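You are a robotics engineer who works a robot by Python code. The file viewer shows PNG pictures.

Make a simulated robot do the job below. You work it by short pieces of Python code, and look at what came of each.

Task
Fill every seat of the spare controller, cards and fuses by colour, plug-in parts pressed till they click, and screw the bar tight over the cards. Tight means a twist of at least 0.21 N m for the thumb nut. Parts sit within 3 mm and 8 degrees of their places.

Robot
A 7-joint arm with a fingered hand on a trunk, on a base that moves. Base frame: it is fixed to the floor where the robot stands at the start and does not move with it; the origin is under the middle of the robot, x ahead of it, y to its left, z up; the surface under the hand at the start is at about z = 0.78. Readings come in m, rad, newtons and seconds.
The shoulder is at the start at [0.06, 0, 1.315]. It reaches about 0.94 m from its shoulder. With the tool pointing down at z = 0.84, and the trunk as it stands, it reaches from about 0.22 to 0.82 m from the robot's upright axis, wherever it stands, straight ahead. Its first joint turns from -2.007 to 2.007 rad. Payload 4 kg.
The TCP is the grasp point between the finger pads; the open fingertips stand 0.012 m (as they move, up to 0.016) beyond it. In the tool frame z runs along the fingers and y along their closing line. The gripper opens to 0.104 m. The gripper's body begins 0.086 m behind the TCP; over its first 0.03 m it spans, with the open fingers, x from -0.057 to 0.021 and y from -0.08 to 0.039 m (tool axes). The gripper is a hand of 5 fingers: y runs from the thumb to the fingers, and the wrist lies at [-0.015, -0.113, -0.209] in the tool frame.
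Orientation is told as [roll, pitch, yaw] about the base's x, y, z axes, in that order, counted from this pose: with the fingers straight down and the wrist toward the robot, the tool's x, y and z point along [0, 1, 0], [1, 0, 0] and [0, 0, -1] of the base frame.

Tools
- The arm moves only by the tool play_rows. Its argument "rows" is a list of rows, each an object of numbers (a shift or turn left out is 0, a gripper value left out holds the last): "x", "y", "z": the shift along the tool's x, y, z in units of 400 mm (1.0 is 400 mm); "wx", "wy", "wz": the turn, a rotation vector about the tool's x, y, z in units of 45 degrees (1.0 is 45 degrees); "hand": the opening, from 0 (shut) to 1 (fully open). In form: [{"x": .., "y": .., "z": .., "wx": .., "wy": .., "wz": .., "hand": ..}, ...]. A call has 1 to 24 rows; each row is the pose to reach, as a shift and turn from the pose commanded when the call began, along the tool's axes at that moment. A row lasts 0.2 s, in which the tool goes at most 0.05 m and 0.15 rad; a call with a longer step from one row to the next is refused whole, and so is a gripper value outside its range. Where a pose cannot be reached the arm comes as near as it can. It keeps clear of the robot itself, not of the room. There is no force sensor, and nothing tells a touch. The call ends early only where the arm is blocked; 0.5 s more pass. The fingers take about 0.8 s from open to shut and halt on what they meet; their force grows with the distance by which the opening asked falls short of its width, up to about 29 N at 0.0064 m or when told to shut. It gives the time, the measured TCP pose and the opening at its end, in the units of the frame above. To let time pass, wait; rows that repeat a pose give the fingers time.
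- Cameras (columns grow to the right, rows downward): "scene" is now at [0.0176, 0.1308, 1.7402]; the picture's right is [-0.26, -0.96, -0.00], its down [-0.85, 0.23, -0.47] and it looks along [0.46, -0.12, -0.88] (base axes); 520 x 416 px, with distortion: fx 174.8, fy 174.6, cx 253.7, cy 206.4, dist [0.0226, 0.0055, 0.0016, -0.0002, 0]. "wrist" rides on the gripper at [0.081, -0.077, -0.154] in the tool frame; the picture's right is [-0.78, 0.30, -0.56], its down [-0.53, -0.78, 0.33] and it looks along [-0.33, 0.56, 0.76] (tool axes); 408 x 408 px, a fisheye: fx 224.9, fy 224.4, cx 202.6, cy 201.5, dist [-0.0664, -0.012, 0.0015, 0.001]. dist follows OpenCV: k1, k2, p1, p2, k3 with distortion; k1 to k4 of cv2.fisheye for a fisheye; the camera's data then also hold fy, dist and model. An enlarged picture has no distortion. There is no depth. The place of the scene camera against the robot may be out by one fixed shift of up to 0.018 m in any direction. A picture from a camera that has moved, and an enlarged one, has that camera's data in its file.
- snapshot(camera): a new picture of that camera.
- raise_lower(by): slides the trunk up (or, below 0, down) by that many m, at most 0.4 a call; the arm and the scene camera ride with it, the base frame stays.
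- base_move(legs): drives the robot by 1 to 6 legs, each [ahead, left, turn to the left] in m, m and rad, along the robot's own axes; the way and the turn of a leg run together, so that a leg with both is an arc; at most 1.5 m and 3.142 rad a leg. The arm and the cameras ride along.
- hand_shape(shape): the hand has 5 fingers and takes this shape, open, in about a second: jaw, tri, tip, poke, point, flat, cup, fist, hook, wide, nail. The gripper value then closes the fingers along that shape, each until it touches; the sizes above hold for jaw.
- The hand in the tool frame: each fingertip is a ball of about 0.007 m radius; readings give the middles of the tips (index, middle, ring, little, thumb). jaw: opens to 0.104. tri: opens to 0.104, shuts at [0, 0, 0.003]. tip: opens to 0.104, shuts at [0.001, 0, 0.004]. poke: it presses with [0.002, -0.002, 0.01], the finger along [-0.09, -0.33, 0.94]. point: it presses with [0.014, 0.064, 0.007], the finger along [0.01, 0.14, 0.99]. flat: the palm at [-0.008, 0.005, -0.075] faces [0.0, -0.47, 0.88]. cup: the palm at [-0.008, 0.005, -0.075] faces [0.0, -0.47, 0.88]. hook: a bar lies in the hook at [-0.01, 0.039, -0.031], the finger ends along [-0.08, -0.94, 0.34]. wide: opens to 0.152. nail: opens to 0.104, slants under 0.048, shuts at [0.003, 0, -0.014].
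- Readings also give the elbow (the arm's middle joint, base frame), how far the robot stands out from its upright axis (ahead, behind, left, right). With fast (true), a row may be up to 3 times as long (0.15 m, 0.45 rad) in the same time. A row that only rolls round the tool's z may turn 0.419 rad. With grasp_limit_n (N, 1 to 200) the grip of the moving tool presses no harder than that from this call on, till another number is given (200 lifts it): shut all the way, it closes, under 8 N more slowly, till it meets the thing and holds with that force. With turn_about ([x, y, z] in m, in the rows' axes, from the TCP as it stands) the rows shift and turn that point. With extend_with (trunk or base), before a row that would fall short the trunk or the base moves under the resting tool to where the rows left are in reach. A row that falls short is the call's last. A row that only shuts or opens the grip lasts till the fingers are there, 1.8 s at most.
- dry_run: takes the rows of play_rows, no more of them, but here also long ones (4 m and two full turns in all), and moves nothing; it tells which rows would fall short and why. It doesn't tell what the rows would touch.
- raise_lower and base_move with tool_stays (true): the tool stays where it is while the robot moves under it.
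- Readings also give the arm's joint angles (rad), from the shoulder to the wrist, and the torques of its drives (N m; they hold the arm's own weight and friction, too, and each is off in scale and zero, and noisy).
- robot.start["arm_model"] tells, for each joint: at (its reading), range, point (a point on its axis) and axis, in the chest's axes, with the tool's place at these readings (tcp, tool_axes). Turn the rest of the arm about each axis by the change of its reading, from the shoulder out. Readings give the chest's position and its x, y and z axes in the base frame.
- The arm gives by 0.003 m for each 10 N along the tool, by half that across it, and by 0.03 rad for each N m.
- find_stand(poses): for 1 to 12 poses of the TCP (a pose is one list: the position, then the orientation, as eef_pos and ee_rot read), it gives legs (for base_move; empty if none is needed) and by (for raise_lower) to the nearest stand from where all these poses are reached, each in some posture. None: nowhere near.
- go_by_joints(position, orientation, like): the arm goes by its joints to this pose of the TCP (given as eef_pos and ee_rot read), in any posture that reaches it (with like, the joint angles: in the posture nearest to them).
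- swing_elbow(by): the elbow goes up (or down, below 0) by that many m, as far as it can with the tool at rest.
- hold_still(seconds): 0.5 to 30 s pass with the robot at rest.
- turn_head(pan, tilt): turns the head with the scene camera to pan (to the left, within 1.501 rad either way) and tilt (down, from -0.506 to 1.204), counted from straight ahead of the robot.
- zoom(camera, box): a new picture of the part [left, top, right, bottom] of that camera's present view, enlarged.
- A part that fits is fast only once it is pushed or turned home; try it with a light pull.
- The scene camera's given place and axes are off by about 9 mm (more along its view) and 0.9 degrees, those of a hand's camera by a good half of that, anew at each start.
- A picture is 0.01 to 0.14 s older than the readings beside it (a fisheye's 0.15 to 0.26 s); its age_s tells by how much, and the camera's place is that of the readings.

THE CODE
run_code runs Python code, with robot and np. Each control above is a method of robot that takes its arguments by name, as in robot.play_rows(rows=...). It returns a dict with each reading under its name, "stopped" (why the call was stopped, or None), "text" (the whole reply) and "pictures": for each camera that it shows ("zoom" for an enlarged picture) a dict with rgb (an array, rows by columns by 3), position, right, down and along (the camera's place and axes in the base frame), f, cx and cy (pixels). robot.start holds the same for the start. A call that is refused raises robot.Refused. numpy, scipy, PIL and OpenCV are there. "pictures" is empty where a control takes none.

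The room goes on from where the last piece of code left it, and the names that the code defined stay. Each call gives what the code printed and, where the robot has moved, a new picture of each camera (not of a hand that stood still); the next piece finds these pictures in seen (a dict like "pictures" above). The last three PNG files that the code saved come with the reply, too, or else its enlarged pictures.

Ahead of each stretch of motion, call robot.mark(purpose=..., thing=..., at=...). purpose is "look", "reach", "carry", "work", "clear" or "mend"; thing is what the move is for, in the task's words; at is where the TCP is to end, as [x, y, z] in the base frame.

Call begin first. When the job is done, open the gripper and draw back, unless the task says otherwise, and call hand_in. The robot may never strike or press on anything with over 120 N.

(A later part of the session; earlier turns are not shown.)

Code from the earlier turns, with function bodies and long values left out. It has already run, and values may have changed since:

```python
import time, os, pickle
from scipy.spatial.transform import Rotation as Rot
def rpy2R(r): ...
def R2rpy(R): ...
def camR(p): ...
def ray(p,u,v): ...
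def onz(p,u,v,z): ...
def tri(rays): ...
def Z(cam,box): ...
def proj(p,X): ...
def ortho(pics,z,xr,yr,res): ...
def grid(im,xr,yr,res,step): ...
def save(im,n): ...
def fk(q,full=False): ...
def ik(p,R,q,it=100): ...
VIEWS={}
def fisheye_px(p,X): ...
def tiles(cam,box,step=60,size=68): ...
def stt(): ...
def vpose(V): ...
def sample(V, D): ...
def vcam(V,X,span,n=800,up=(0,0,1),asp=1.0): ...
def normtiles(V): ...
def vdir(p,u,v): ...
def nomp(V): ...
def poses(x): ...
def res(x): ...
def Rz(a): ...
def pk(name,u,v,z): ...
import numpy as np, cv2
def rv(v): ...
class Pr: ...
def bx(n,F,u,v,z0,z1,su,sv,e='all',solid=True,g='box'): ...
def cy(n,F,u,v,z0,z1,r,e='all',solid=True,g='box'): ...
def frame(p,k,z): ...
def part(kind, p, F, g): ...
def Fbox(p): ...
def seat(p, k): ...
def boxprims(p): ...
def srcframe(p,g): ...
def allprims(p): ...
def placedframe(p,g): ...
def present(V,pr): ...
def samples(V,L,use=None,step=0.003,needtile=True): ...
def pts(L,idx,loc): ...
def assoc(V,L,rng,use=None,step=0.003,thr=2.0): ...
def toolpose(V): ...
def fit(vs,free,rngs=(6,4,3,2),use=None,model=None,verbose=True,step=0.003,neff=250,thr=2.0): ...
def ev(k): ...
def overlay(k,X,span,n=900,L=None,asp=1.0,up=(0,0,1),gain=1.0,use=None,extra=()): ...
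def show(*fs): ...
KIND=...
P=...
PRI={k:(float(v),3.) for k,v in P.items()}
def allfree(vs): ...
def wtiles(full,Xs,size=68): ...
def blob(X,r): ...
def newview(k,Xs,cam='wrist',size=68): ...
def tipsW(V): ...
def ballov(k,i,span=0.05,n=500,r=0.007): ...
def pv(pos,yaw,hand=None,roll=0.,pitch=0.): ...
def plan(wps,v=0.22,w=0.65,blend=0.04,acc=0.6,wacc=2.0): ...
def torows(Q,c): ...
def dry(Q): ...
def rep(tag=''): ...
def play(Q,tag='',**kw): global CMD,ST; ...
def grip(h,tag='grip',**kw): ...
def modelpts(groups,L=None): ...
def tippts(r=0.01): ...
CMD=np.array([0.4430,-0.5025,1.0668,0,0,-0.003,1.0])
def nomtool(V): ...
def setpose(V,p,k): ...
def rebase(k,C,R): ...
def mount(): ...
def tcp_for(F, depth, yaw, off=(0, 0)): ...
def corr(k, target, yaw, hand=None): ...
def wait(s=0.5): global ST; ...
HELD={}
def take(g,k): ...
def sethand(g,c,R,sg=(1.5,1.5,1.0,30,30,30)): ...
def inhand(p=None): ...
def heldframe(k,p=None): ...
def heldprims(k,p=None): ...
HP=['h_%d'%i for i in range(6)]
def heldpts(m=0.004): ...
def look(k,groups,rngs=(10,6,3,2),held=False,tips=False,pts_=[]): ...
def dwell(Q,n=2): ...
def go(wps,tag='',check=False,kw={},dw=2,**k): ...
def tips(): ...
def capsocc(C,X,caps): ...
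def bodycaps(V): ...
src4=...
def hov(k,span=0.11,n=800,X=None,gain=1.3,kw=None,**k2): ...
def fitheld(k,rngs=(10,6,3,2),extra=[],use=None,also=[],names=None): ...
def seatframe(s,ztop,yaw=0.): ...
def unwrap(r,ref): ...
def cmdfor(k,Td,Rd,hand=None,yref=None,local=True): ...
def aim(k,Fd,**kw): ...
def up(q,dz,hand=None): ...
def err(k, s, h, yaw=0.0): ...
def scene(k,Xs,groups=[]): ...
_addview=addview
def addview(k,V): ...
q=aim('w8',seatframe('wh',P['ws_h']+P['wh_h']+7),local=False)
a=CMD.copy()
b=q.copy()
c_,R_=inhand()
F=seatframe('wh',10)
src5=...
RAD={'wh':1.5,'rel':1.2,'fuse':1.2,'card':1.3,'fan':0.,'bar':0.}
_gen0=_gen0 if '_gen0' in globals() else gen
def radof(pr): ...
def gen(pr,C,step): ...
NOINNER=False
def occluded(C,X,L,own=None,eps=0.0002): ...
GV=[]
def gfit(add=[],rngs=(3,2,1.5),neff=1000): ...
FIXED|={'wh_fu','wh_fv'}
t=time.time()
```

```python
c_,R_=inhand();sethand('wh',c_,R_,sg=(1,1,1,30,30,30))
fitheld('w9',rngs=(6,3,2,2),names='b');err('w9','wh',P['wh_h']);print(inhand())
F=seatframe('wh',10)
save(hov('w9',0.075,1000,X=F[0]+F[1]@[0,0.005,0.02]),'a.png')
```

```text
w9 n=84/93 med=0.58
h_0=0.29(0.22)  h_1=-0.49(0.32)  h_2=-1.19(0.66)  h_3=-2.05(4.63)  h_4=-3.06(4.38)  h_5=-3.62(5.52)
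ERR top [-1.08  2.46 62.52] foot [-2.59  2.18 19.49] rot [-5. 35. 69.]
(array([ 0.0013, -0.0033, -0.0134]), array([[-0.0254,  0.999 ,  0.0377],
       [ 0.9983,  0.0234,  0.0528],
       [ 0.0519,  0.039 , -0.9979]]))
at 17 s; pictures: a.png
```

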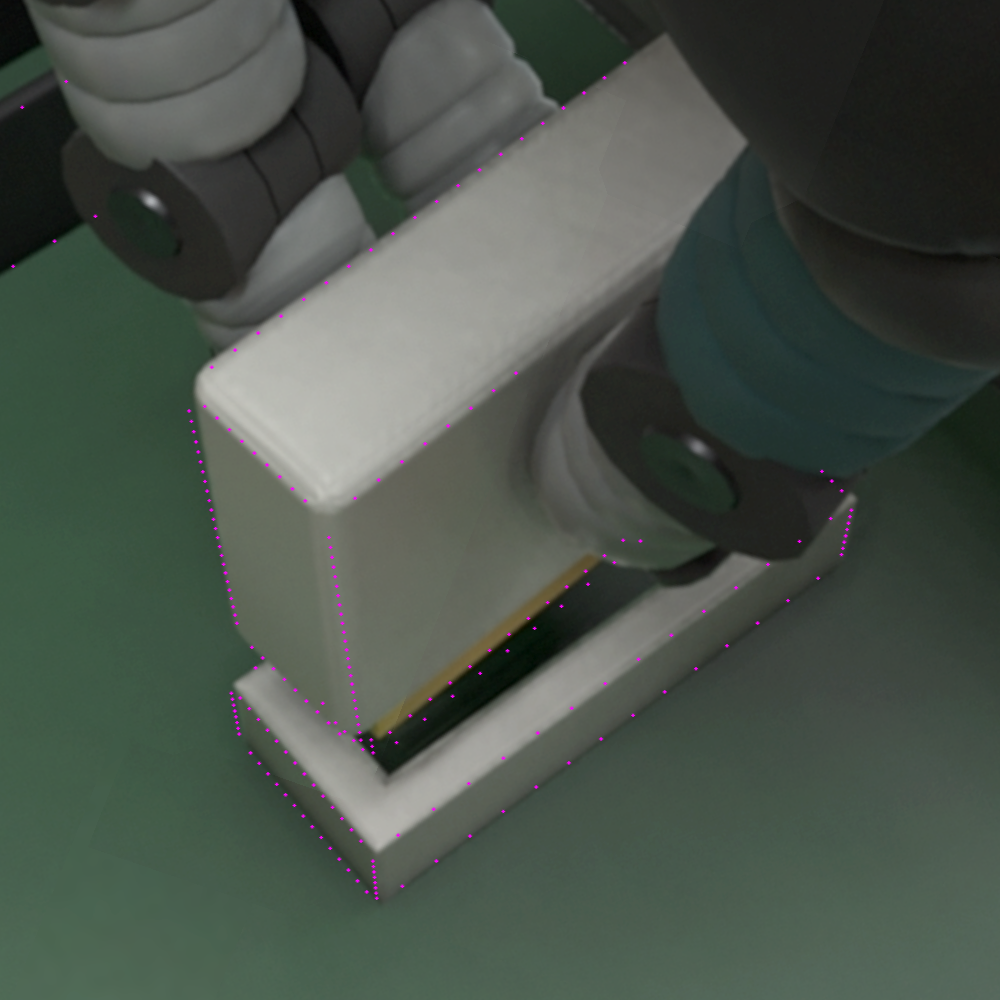

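```python
for k_,v_ in dict(wh_fu=8,wh_fv=40,wh_hb=30.5).items(): P[k_]=float(v_);PRI[k_]=(v_,1.5)
fit(['w3','w4','w5c','w0','w1','s1'],['whx','why','wha','wh_u','wh_v','wh_hb','wh_h'],rngs=(2,1.5,1.5),use=lambda pr:pr.n=='whb',step=0.0015)
show('whx','why','wha','wh_u','wh_v','wh_hb','wh_h')
F=srcframe(P,'wh')
save(np.hstack([overlay('w5c',F[0]-[0,0,0.02],0.07,700,gain=1.3),overlay('w4',F[0]-[0,0,0.02],0.07,700,gain=1.3)]),'a.png')
save(np.hstack([overlay('w3',F[0]-[0,0,0.02],0.07,700,gain=1.3),overlay('w0',F[0]-[0,0,0.02],0.07,700,gain=1.3)]),'b.png')
```

```text
w3 n=129/150 med=0.40 w4 n=101/112 med=0.65 w5c n=106/110 med=0.82 w0 n=147/150 med=0.44 w1 n=144/150 med=0.32 s1 n=150/150 med=0.42
whx=556.34(0.12)  why=-318.97(0.04)  wha=904.67(1.85)  wh_u=14.30(0.06)  wh_v=49.67(0.12)  wh_hb=32.09(0.17)  wh_h=43.08(0.22)
at 17 s; pictures: a.png, b.png
```

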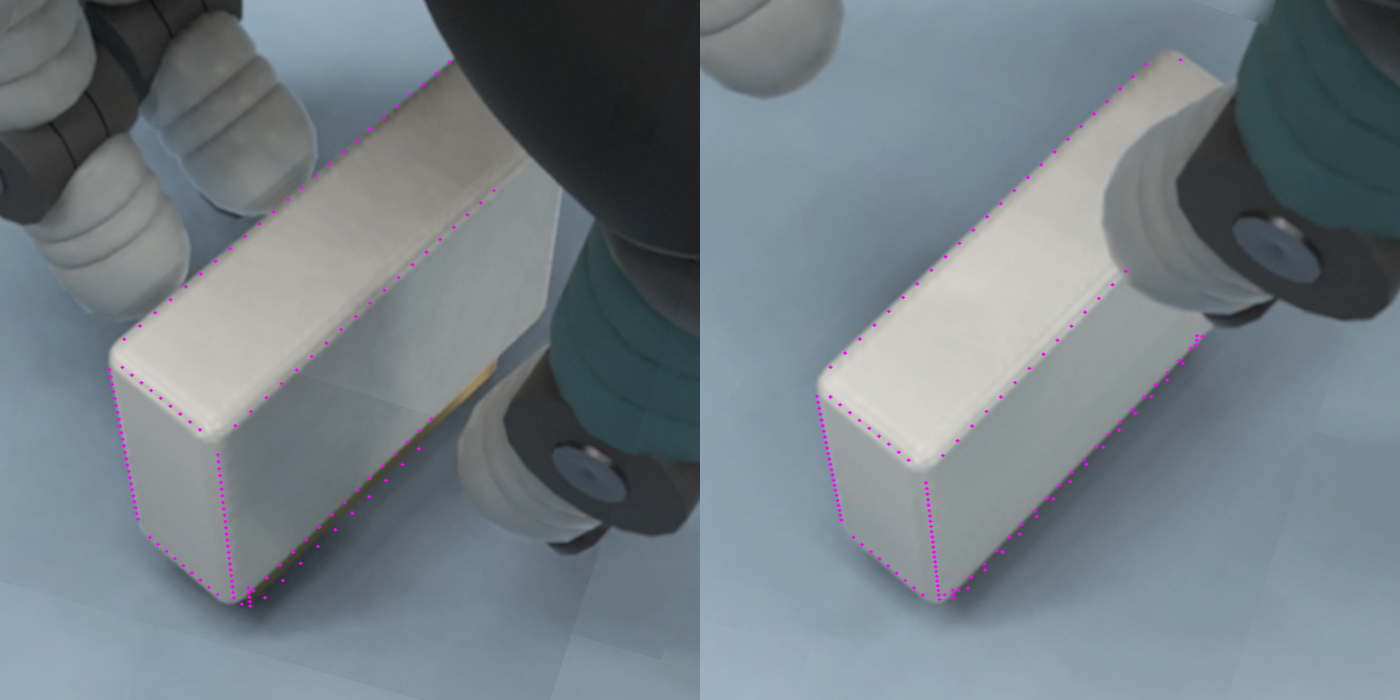

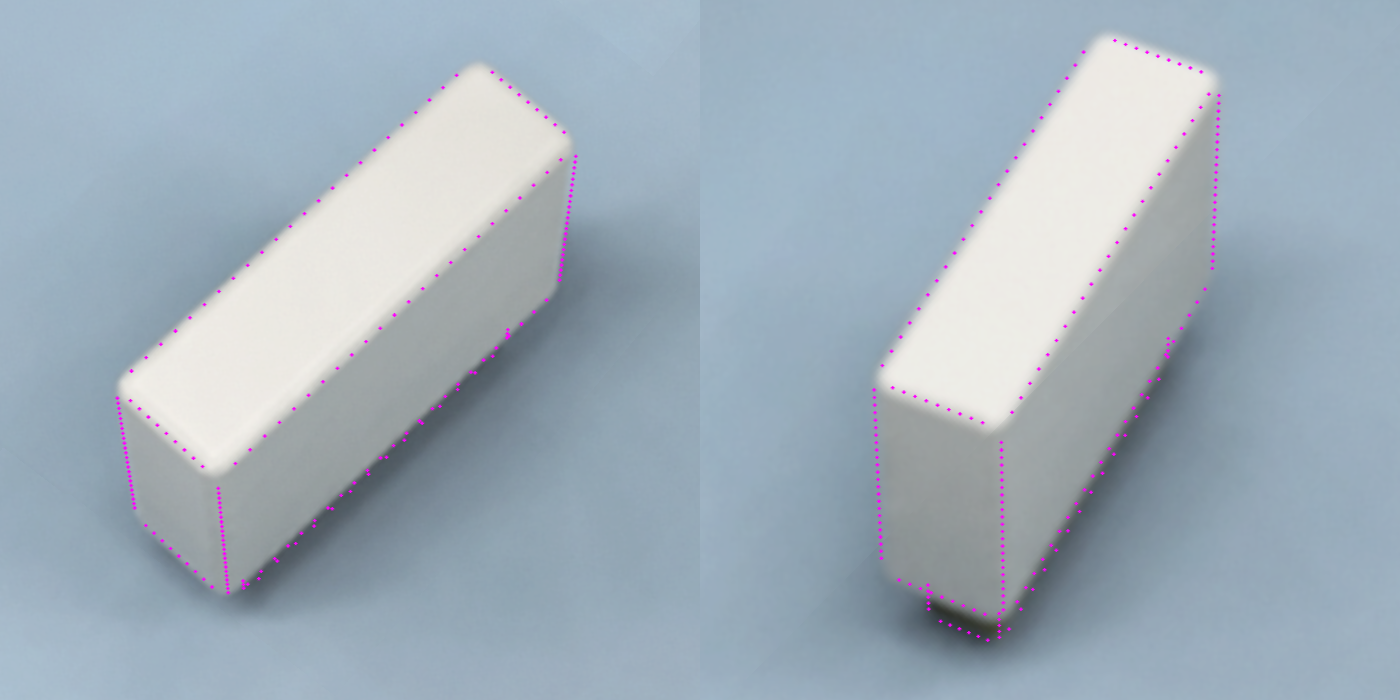

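```python
NOINNER=True
fit(['w3','w4','w5c','w0','w1','s1'],['whx','why','wha','wh_u','wh_v','wh_hb','wh_h'],rngs=(2,1.5,1.5),use=lambda pr:pr.n=='whb',step=0.0015)
show('whx','why','wha','wh_u','wh_v','wh_hb','wh_h')
F=srcframe(P,'wh');T,Rt=VIEWS['w5c']['T'];cg=(F[0]-T)@Rt;print(cg)
WH_TOP=F[0][2]
c_,R_=inhand();sethand('wh',[0.0003,-0.0025,cg[2]],R_,sg=(1.5,1.5,0.5,30,30,30))
fitheld('w9',rngs=(5,3,2,1.5,1.5),names='b');err('w9','wh',41.8);print(inhand())
F=seatframe('wh',10)
save(hov('w9',0.075,1000,X=F[0]+F[1]@[0,0.005,0.02]),'a.png')
```

```text
w3 n=102/102 med=0.21 w4 n=72/73 med=0.11 w5c n=65/66 med=0.20 w0 n=102/102 med=0.31 w1 n=99/102 med=0.25 s1 n=102/102 med=0.39
whx=556.37(0.13)  why=-318.90(0.04)  wha=898.10(2.06)  wh_u=13.72(0.10)  wh_v=49.62(0.11)  wh_hb=33.60(0.25)  wh_h=43.65(0.24)
[-0.     -0.0007 -0.0114]
w9 n=60/61 med=0.19
h_0=0.24(0.17)  h_1=0.45(0.24)  h_2=-0.11(0.48)  h_3=18.37(5.43)  h_4=38.70(7.15)  h_5=-11.31(6.05)
ERR top [ 0.61  1.27 60.65] foot [-1.77  2.5  18.94] rot [32. 56. 83.]
(array([-0.0001, -0.0018, -0.0116]), array([[-0.0117,  0.9999, -0.0002],
       [ 0.9974,  0.0117,  0.071 ],
       [ 0.071 ,  0.0007, -0.9975]]))
at 17 s; pictures: a.png
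```

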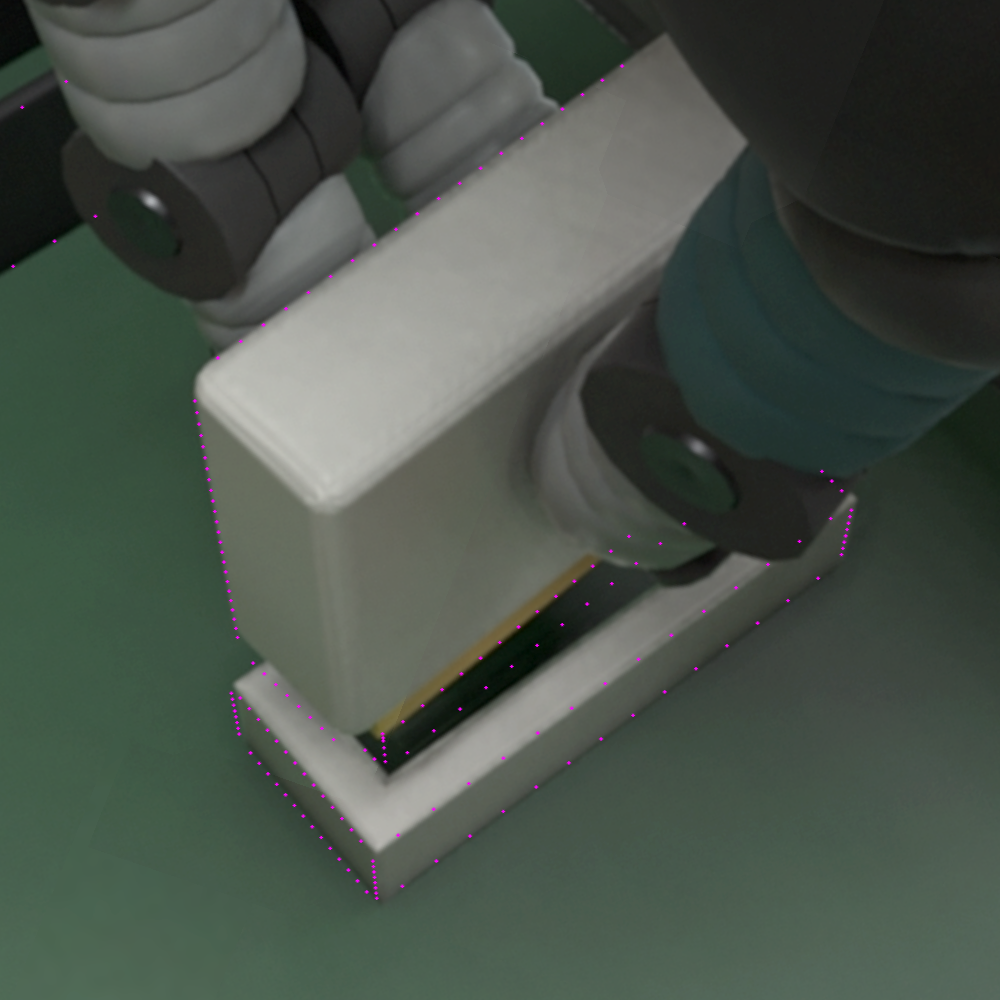

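```python
src6=r'''
from scipy.ndimage import gaussian_filter1d
def assoc(V,L,rng,use=None,step=0.003,thr=2.0):
    s=samples(V,L,use,step)
    if s is None: return None
    idx,loc,tan,X=s;C,R=vpose(V)
    d=(X-C)@R;d/=np.linalg.norm(d,axis=1)[:,None];n=np.cross(d,tan@R);ln=np.linalg.norm(n,axis=1);n/=ln[:,None]
    cc=(np.array([q.c for q in L])[idx]-C)@R;n*=np.where((n*cc).sum(1)>0,-1,1)[:,None];t=np.cross(n,d)
    first=np.array([radof(q)>0 for q in L])[idx]&NOINNER
    dl=1/1100.;K=int(rng*2)+4;ks=np.arange(-K,K+1)
    D=d[:,None,None]+n[:,None,None]*(ks*dl)[None,:,None,None]+t[:,None,None]*(np.array([-2,0,2])*dl)[None,None,:,None]
    I=sample(V,D).mean(2)
    g=np.linalg.norm(gaussian_filter1d(I,1.0,axis=1,order=1,mode='nearest'),axis=2)
    pk=np.zeros_like(g,bool);pk[:,2:-2]=(g[:,2:-2]>g[:,1:-3])&(g[:,2:-2]>=g[:,3:-1])
    sc=np.where(pk,np.minimum(g,10)*np.exp(-0.5*(ks/rng)**2),0);b=sc.argmax(1);ar=np.arange(len(b))
    # on a body outline prefer a clear edge just inside the chosen one
    kk=np.arange(2*K+1)[None];m=pk&(kk<b[:,None])&(kk>=b[:,None]-9)&(g>0.33*g[ar,b][:,None])&(g>4)&first[:,None]&FIRST
    b=np.where(m.any(1),2*K-m[:,::-1].argmax(1),b);b=np.clip(b,1,2*K-1)
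    g0,g1,g2=g[ar,b-1],g[ar,b],g[ar,b+1];off=ks[b]+np.clip(0.5*(g0-g2)/np.minimum(g0-2*g1+g2,-1e-6),-.5,.5)
    ok=(sc.max(1)>0)&(g1>thr)&(np.abs(off)<2*rng+2*first)&(ln>0.2)
    dm=d+n*(off*dl)[:,None];w=np.clip(g1/10,0.3,1)
    if not ok.any(): return None
    V['_dm']=dm[ok]
    return dict(idx=idx[ok],loc=loc[ok],n=np.cross(dm,t)[ok],w=w[ok],dm=dm[ok],tot=len(ok))
FIRST=False
'''
open('lib6.py','w').write(src6); exec(src6)
FIRST=True
c_,R_=inhand();sethand('wh',[0.0003,-0.0025,cg[2]],R_,sg=(1.5,1.5,0.5,50,50,50))
fitheld('w9',rngs=(5,4,3,2,1.5),names='b');err('w9','wh',41.8);print(inhand())
FIRST=False
save(hov('w9',0.075,1000,X=F[0]+F[1]@[0,0.005,0.02]),'a.png')
```

```text
w9 n=60/60 med=0.13
h_0=-0.91(0.17)  h_1=1.26(0.24)  h_2=-0.09(0.49)  h_3=-42.13(5.34)  h_4=-23.98(6.70)  h_5=12.53(6.00)
ERR top [ 0.54  1.12 60.45] foot [-0.    1.55 18.66] rot [11. 12. 68.]
(array([-0.0002, -0.0019, -0.0114]), array([[-0.0254,  0.9994,  0.0231],
       [ 0.9993,  0.0248,  0.029 ],
       [ 0.0284,  0.0239, -0.9993]]))
at 17 s; pictures: a.png
```

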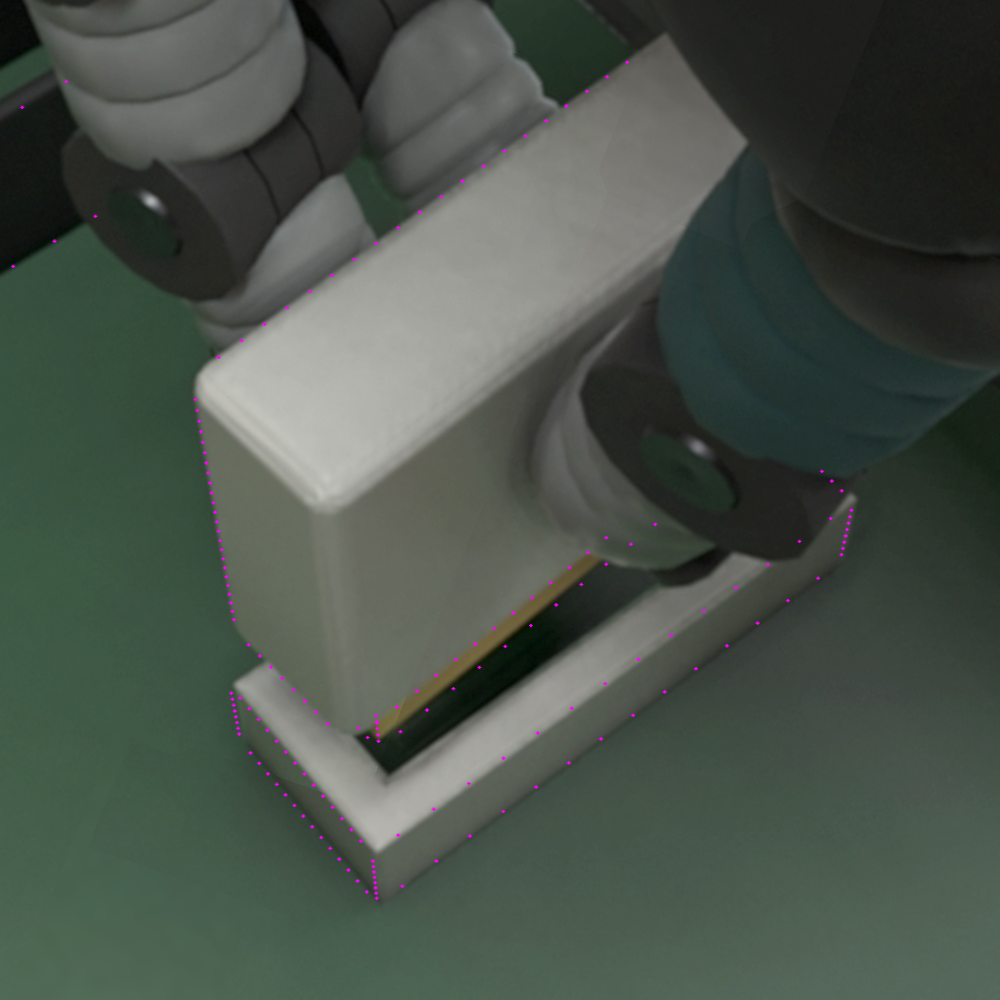

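```python
HT={'wh':41.8}
h=HT['wh']
q1=aim('w9',seatframe('wh',h+P['ws_h']+3));q2=aim('w9',seatframe('wh',h+5));print(q1,q2)
go([q1,q2],'enter',v=[0.03,0.02],blend=0.002);tips()
V=look('w10',['ws0','cs0','cs1','ns0','rs0','gp5-1'],held=True,rngs=(6,3,2))
c_,R_=inhand();sethand('wh',c_,R_,sg=(1,1,0.7,30,30,30))
fitheld('w10',rngs=(5,3,2,1.5),names='b');err('w10','wh',h)
save(hov('w10',0.075,900,X=F[0]+F[1]@[0,0.005,0.015]),'a.png')
```

```text
[ 0.5282 -0.1732  0.841   0.0226 -0.0304  0.1464  0.    ] [ 0.5282 -0.1732  0.8328  0.0226 -0.0304  0.1464  0.    ]
enter t=18.1 pos [ 0.528  -0.1706  0.8362] d(mm) [-0.2  2.6  3.4] drot [-3.  3.  5.] gap 0.0068 stop None 
   q [ 0.48  1.45  0.23  2.08 -0.23 -0.94 -0.48] tau [  0.53 -13.37   0.19   0.23   0.35  -0.51  -0.35]
   tips [[9.1, 10.9, 4.9], [-7.4, 11.0, 3.8], [0.4, -11.8, 2.3]] gap 0.0068 t 18.1
w10 n=433/471 med=0.59
w10_e0=0.44(0.06)  w10_e1=-1.74(0.05)  w10_e2=-0.32(0.11)  w10_e3=-0.48(0.96)  w10_e4=-1.34(0.96)  w10_e5=-0.69(0.48)
w10 n=61/61 med=0.11
h_0=0.17(0.22)  h_1=0.30(0.31)  h_2=-0.18(0.63)  h_3=32.20(6.18)  h_4=-6.20(6.37)  h_5=-7.28(5.53)
ERR top [ 1.3  -0.52 51.03] foot [-0.09 -0.92  9.25] rot [-9. 33. 11.]
at 18 s; pictures: scene, wrist, a.png
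```

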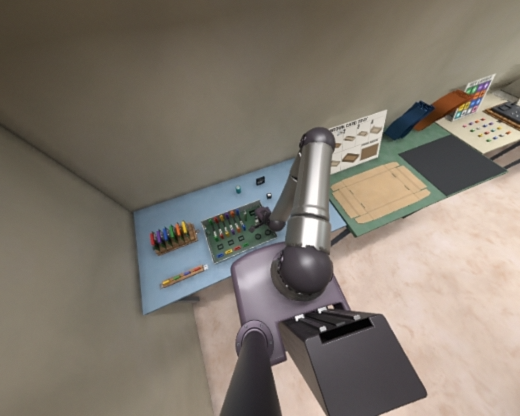

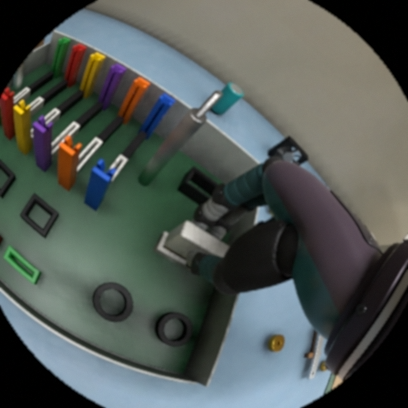

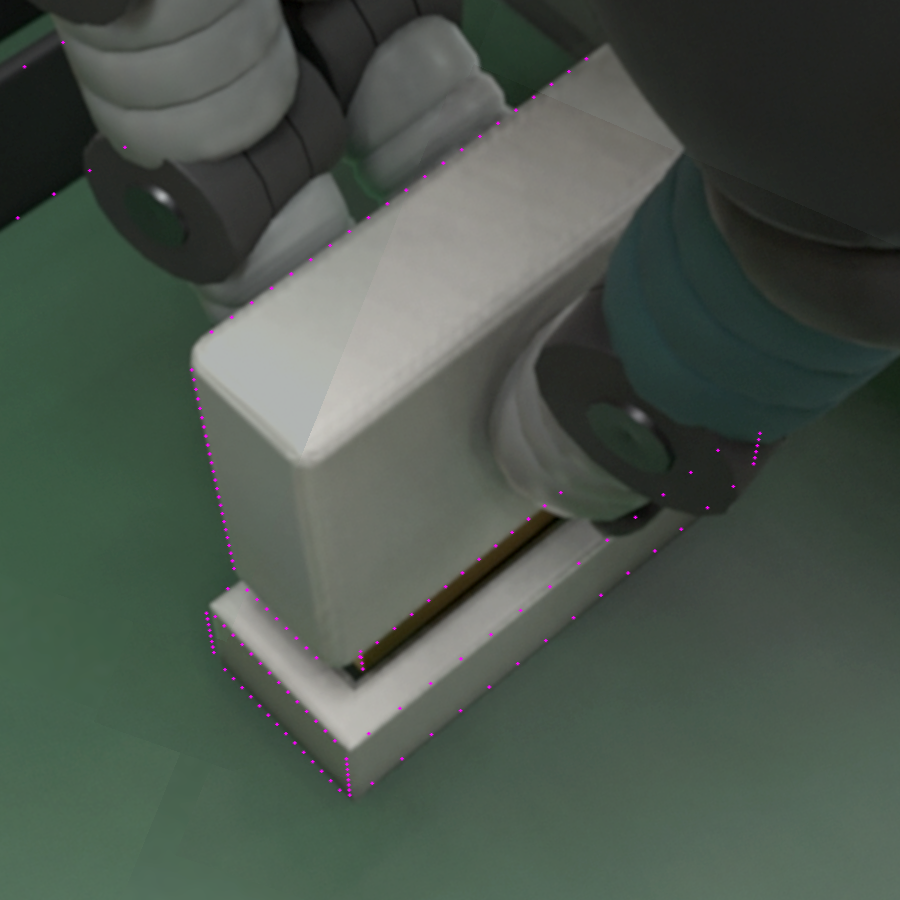

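```python
def sh(du=0,dv=0,dz=0,q=None):
    q=(CMD if q is None else q).copy();q[:3]+=Fbox(P)[1]@np.array([du,dv,dz])*1e-3;return q
NV=[11]
def check(s,h,groups,names='b',rngs=(5,3,2,1.5),yaw=0.,span=0.075,sg=(1,1,0.8,30,30,30),pic='a.png',zv=0.015,first=False):
    global FIRST
    k='w%d'%NV[0];NV[0]+=1
    look(k,groups,held=True,rngs=(8,5,3,2))
    c_,R_=inhand();sethand(HELD['g'],c_,R_,sg=sg);FIRST=first
    fitheld(k,rngs=rngs,names=names);FIRST=False;e=err(k,s,h,yaw)
    if pic: save(hov(k,span,800,X=seatframe(s,10)[0]+[0,0,zv]),pic)
    return k
robot.mark(purpose='work',thing='white plug',at=list(seatframe('wh',31)[0]))
play(dwell([sh(-0.5,0.5,0.3),sh(-1,1,0)],2),'centre');tips()
GW=['ws0','cs0','cs1','ns0','rs0','gp5-1']
k=check('wh',h,GW)
```

```text
centre t=19.0 pos [ 0.528  -0.1702  0.8361] d(mm) [0.9 2.1 3.3] drot [-3.  3.  5.] gap 0.0064 stop None 
   q [ 0.48  1.45  0.23  2.08 -0.22 -0.94 -0.48] tau [  0.48 -12.75   0.54   0.51   0.17  -0.53  -0.33]
   tips [[8.2, 9.4, 5.0], [-8.5, 11.3, 2.4], [0.4, -11.8, 2.3]] gap 0.0064 t 19.0
w11 n=434/469 med=0.47
w11_e0=0.62(0.06)  w11_e1=-1.43(0.04)  w11_e2=-0.55(0.10)  w11_e3=-0.64(0.93)  w11_e4=-1.34(0.94)  w11_e5=-0.16(0.44)
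w11 n=60/61 med=0.12
h_0=-0.22(0.24)  h_1=-0.16(0.34)  h_2=-0.05(0.70)  h_3=3.75(6.63)  h_4=-14.96(6.36)  h_5=0.98(5.50)
ERR top [ 1.46  0.17 50.74] foot [-0.06 -0.88  8.98] rot [-25.  36.   9.]
at 19 s; pictures: scene, wrist, a.png
```

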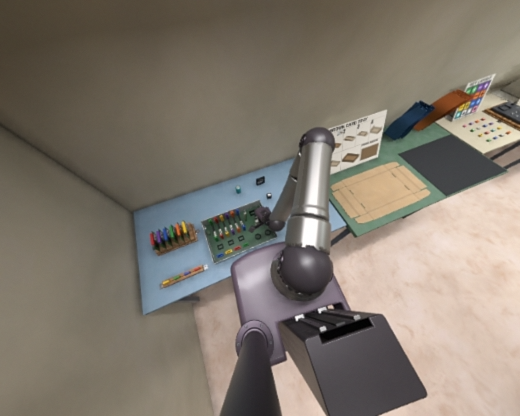

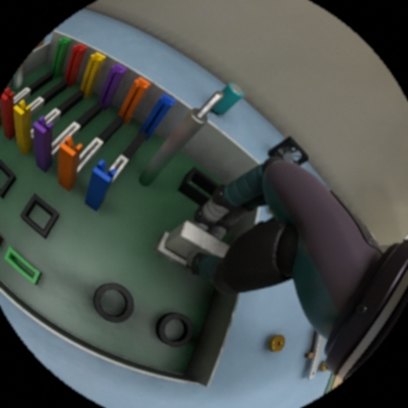

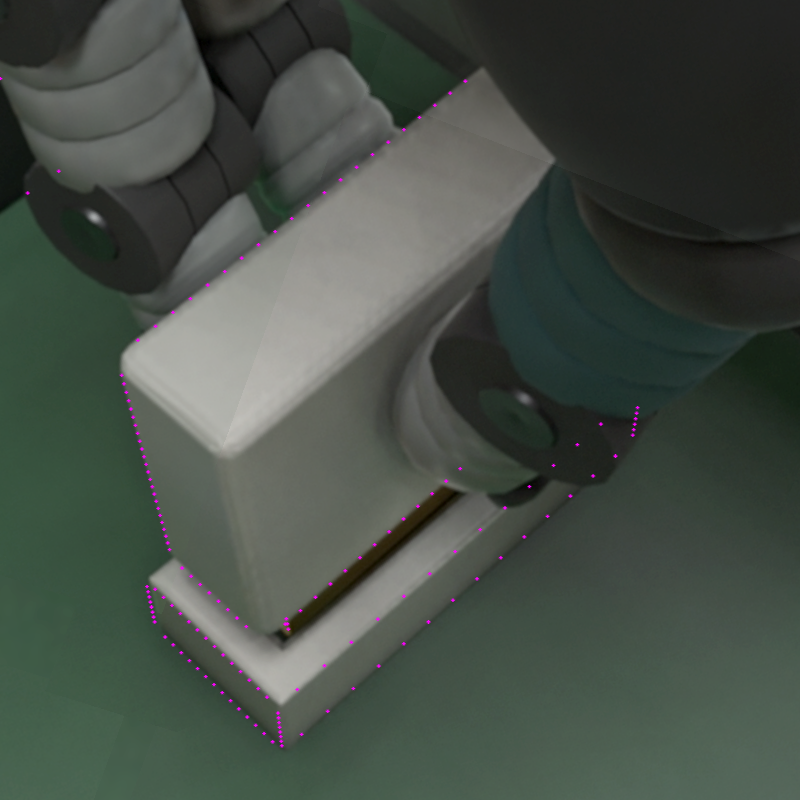

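```python
F=seatframe('wh',10)
def rect(F,su,sv,dz=0): return [F[0]+F[1]@np.array([a*su/2,b*sv/2,dz])*1e-3 for a in (-1,1) for b in (-1,1)]
X=F[0]+F[1]@[-0.003,0.018,0]
im1=overlay('w11',X,0.022,700,L=[],gain=1.8,extra=rect(F,11.8,43.7,0.2)+rect(F,8.8,40.7,-1.5)+rect(F,18.8,50.7,0.2))
im2=overlay('w9',X,0.022,700,L=[],gain=1.8,extra=rect(F,11.8,43.7,0.2)+rect(F,8.8,40.7,-1.5)+rect(F,18.8,50.7,0.2))
save(np.hstack([im1,im2]),'a.png')
save(overlay('w4',F[0],0.06,1100,L=[],gain=1.0,extra=rect(F,11.8,43.7,0.2)+rect(F,8.8,40.7,-1.5)+rect(F,18.8,50.7,0.2)+rect(F,8.8,40.7,-10)),'b.png')
```

```text
at 19 s; pictures: a.png, b.png
```

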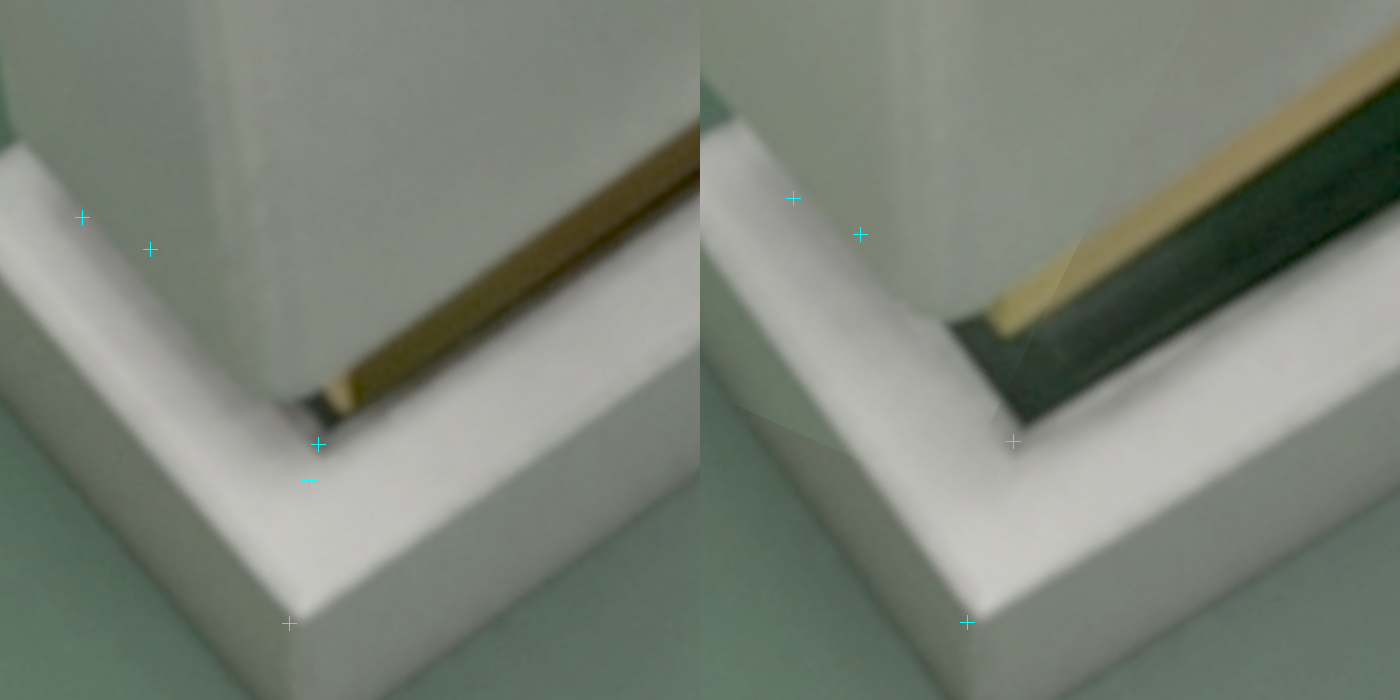

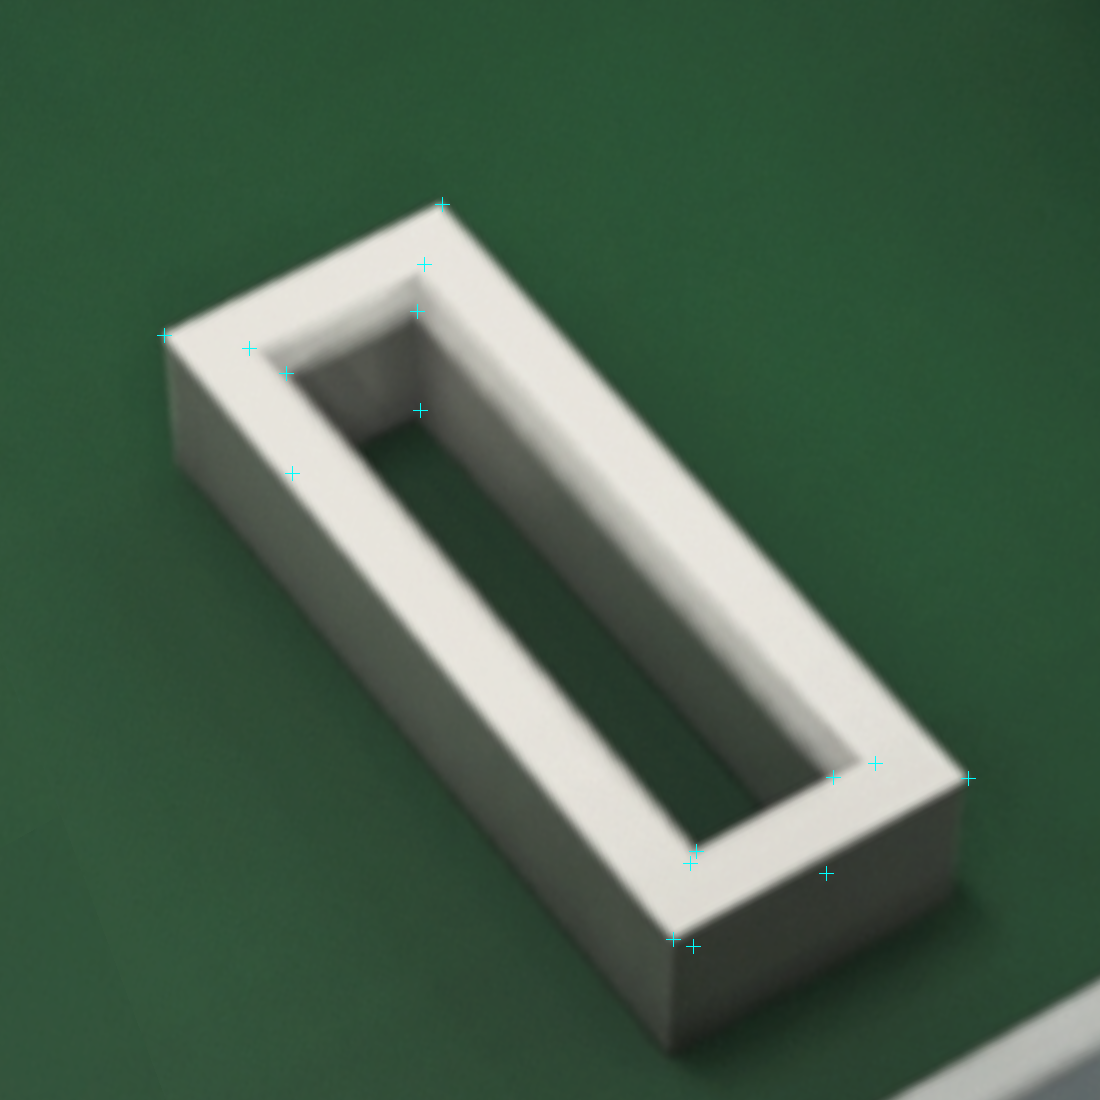

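```python
play(dwell([sh(-0.4,0,-1),sh(-0.7,0,-2),sh(-0.7,0,-3)],2),'press');tips()
k=check('wh',h,GW,sg=(1,1,2,40,40,30),rngs=(8,5,3,2,1.5))
```

```text
press t=20.1 pos [ 0.5267 -0.1702  0.835 ] d(mm) [0.3 2.2 5.2] drot [-3.  2.  5.] gap 0.0066 stop None 
   q [ 0.48  1.46  0.23  2.08 -0.23 -0.95 -0.48] tau [  0.83 -12.19  -1.29   0.15   0.54  -0.24  -0.4 ]
   tips [[8.2, 9.4, 5.0], [-8.5, 11.3, 2.4], [0.4, -11.8, 2.3]] gap 0.0066 t 20.1
w12 n=438/465 med=0.45
w12_e0=0.89(0.06)  w12_e1=-0.46(0.04)  w12_e2=-0.77(0.10)  w12_e3=0.74(0.93)  w12_e4=-0.51(0.94)  w12_e5=-0.60(0.44)
w12 n=60/60 med=0.15
h_0=-0.02(0.42)  h_1=0.21(0.58)  h_2=-0.15(1.22)  h_3=-14.59(9.68)  h_4=-35.08(6.70)  h_5=-2.38(5.62)
ERR top [ 0.85  1.76 49.23] foot [ 0.1  -0.78  7.51] rot [-61.  18.  10.]
at 20 s; pictures: scene, wrist, a.png
```

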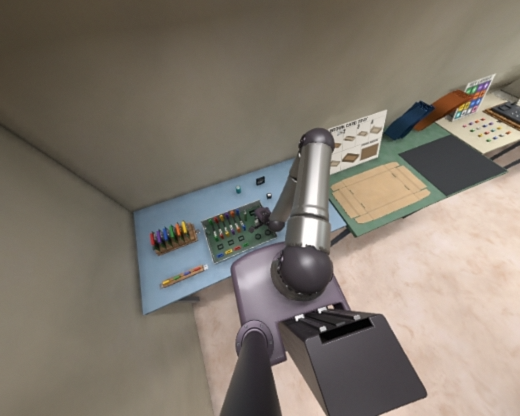

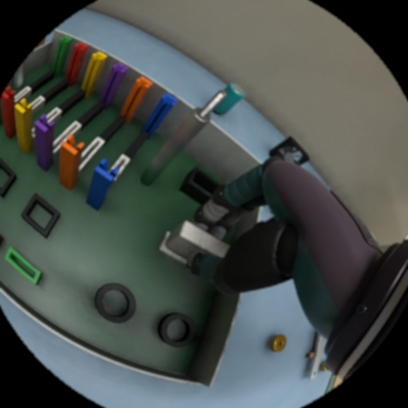

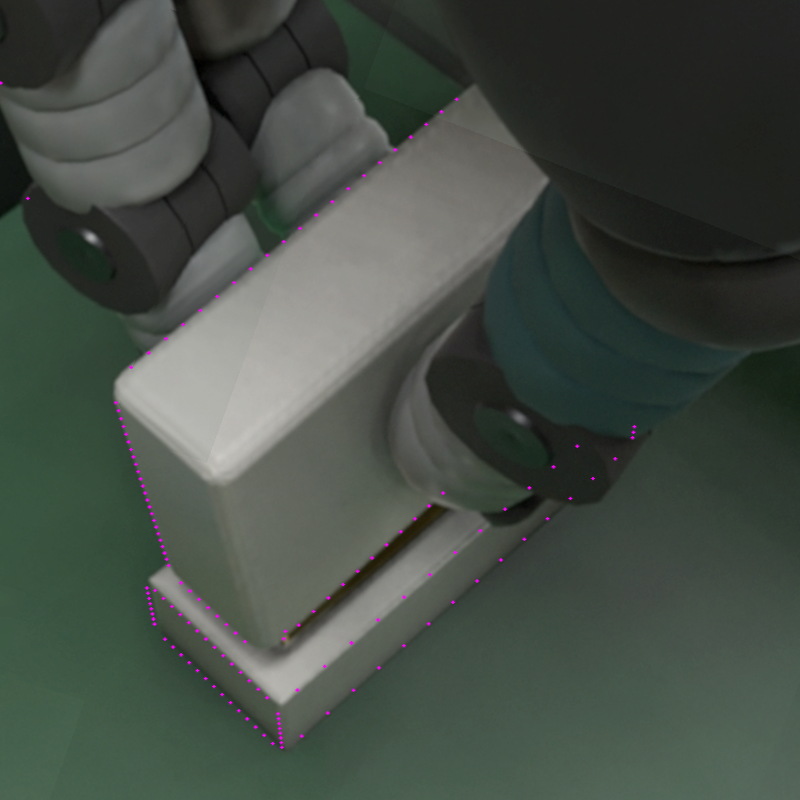

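```python
robot.mark(purpose='mend',thing='white plug',at=list(seatframe('wh',37)[0]))
q=sh(0,-0.5,5)
play([sh(0,-0.2,2.5),q,q,up(q,0,0.13),up(q,0,0.17),up(q,0,0.17),up(q,0,0.17)],'loosen');tips()
k='w13';NV[0]=14
look(k,GW,held=True,rngs=(8,5,3,2))
save(overlay(k,seatframe('wh',25)[0],0.085,900,L=part('wh',P,seatframe('wh',43.8),'held'),gain=1.3),'a.png')
```

```text
loosen t=22.7 pos [ 0.5268 -0.1723  0.8345] d(mm) [ 0.4  0.6 -0.3] drot [-2.  4.  1.] gap 0.0173 stop None 
   q [ 0.48  1.46  0.23  2.09 -0.23 -0.95 -0.48] tau [  0.04 -13.73   2.85   2.39  -0.38  -0.72  -0.2 ]
   tips [[8.9, 15.8, 3.7], [-8.8, 15.3, 3.9], [1.3, -17.0, 2.7]] gap 0.0173 t 22.7
w13 n=429/457 med=0.44
w13_e0=-0.31(0.06)  w13_e1=-1.10(0.04)  w13_e2=-0.10(0.10)  w13_e3=-0.67(0.94)  w13_e4=-0.79(0.94)  w13_e5=0.15(0.43)
at 23 s; pictures: scene, wrist, a.png
```

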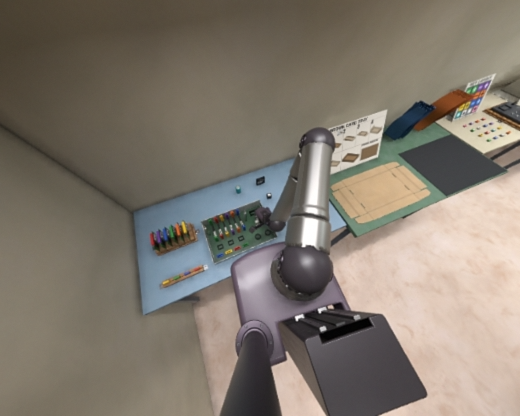

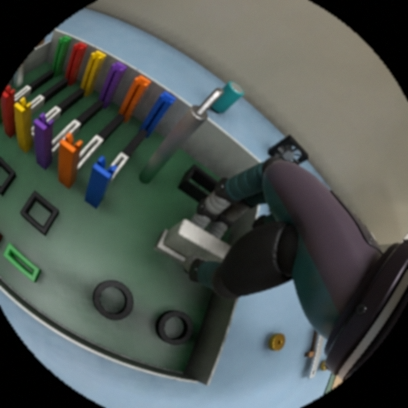

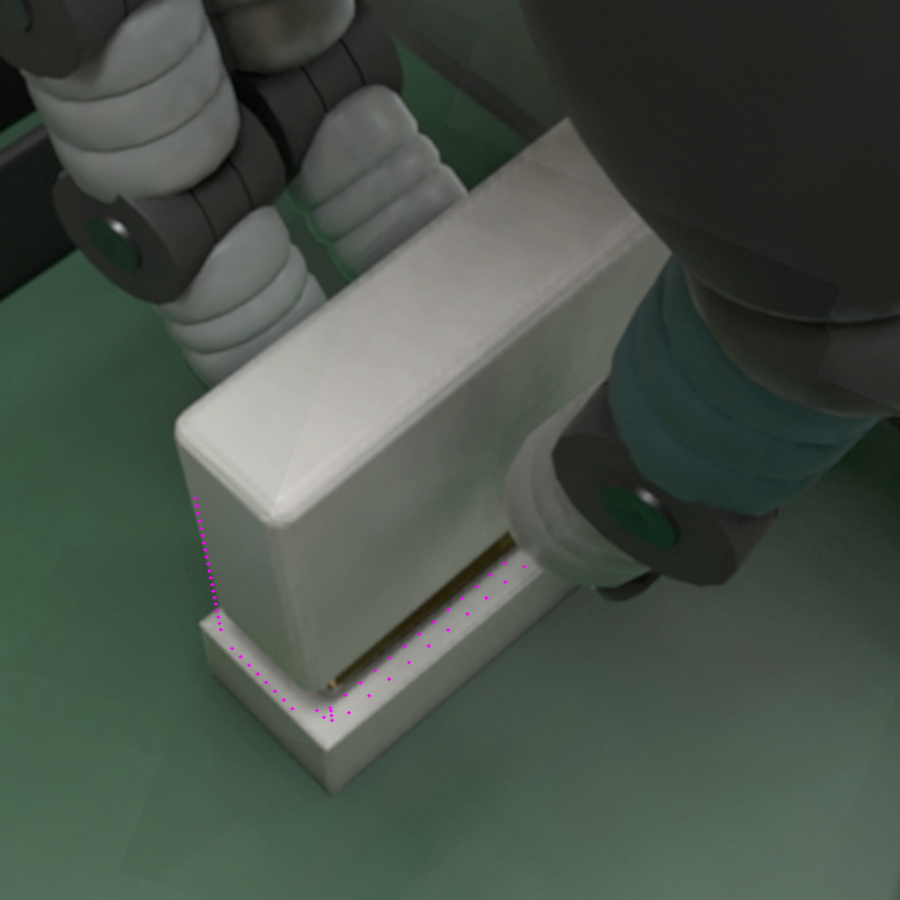

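```python
c_,R_=inhand();sethand('wh',c_,R_,sg=(2,2,2,50,50,30))
fitheld('w13',rngs=(8,5,3,2,1.5),names='b');err('w13','wh',h)
F=seatframe('wh',10);X=F[0]+F[1]@[-0.003,0.012,0]
save(overlay('w13',X,0.035,1000,L=[],gain=1.8),'a.png')
scene('s6',heldpts(0.02),['cs0','cs1','ns0','rs0','fs0']);save(overlay('s6',F[0]+[0,0,0.02],0.09,700,L=[],gain=1.3),'b.png')
```

```text
w13 n=63/63 med=0.31
h_0=2.84(0.51)  h_1=-0.54(0.75)  h_2=-0.74(1.57)  h_3=53.14(13.49)  h_4=47.22(8.36)  h_5=-5.59(5.78)
ERR top [-0.22  1.38 50.85] foot [-3.36  0.74  9.17] rot [-15.  75.  19.]
s6 n=851/851 med=0.15
s6_e0=-0.01(0.92)  s6_e1=-0.06(0.93)  s6_e2=0.09(0.87)  s6_e3=0.13(1.03)  s6_e4=-0.07(0.96)  s6_e5=-0.25(1.22)
at 23 s; pictures: a.png, b.png
```

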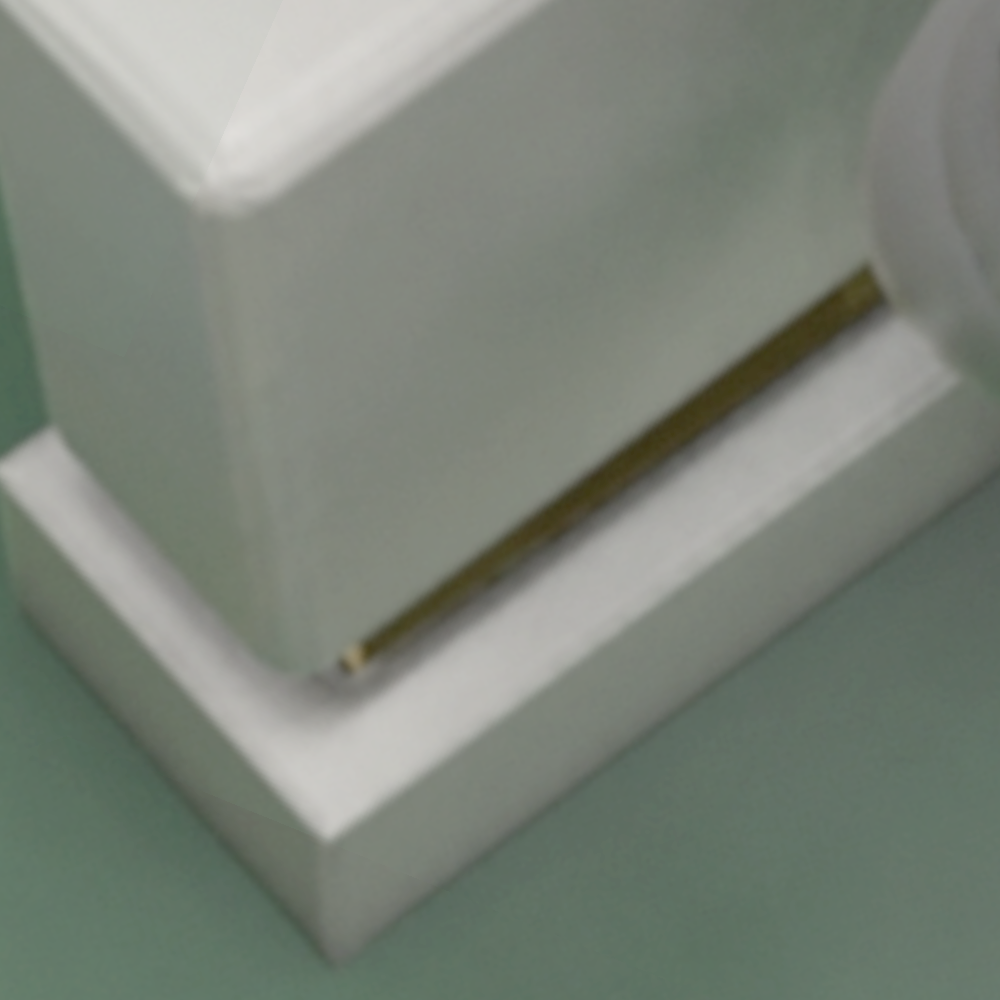

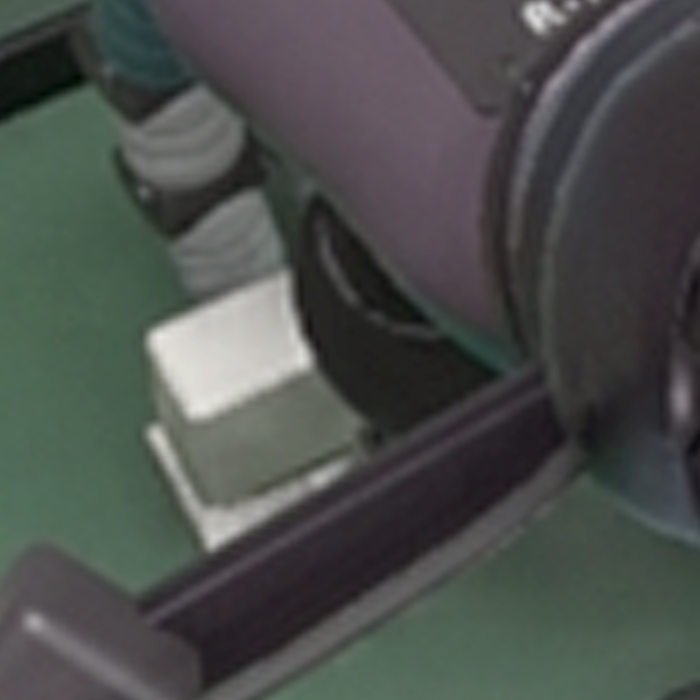

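```python
def setworld(g,k,F,sg):
    T,Rt=VIEWS[k]['T'];sethand(g,(F[0]-T)@Rt,Rt.T@F[1],sg)
def inseat(s,top,rot,yaw=0.):
    F=seatframe(s,0,yaw);B=Fbox(P)[1];return F[0]+B@np.array(top)*1e-3,rv(B@np.array(rot)*1e-3)@F[1]
setworld('wh','w13',inseat('wh',[0.3,1.76,49.2],[-61,10,8]),(1,1,0.7,30,30,20))
FIRST=True;fitheld('w13',rngs=(3,2,1.5,1.5),names='b');FIRST=False;err('w13','wh',h)
save(hov('w13',0.075,1000,X=seatframe('wh',25)[0]),'a.png')
```

```text
w13 n=63/63 med=0.15
h_0=-0.60(0.22)  h_1=0.05(0.31)  h_2=-0.19(0.63)  h_3=-4.34(5.99)  h_4=23.31(6.34)  h_5=1.77(4.83)
ERR top [ 0.31  0.81 49.44] foot [ 0.05 -0.76  7.67] rot [-38.   6.   7.]
at 23 s; pictures: a.png
```

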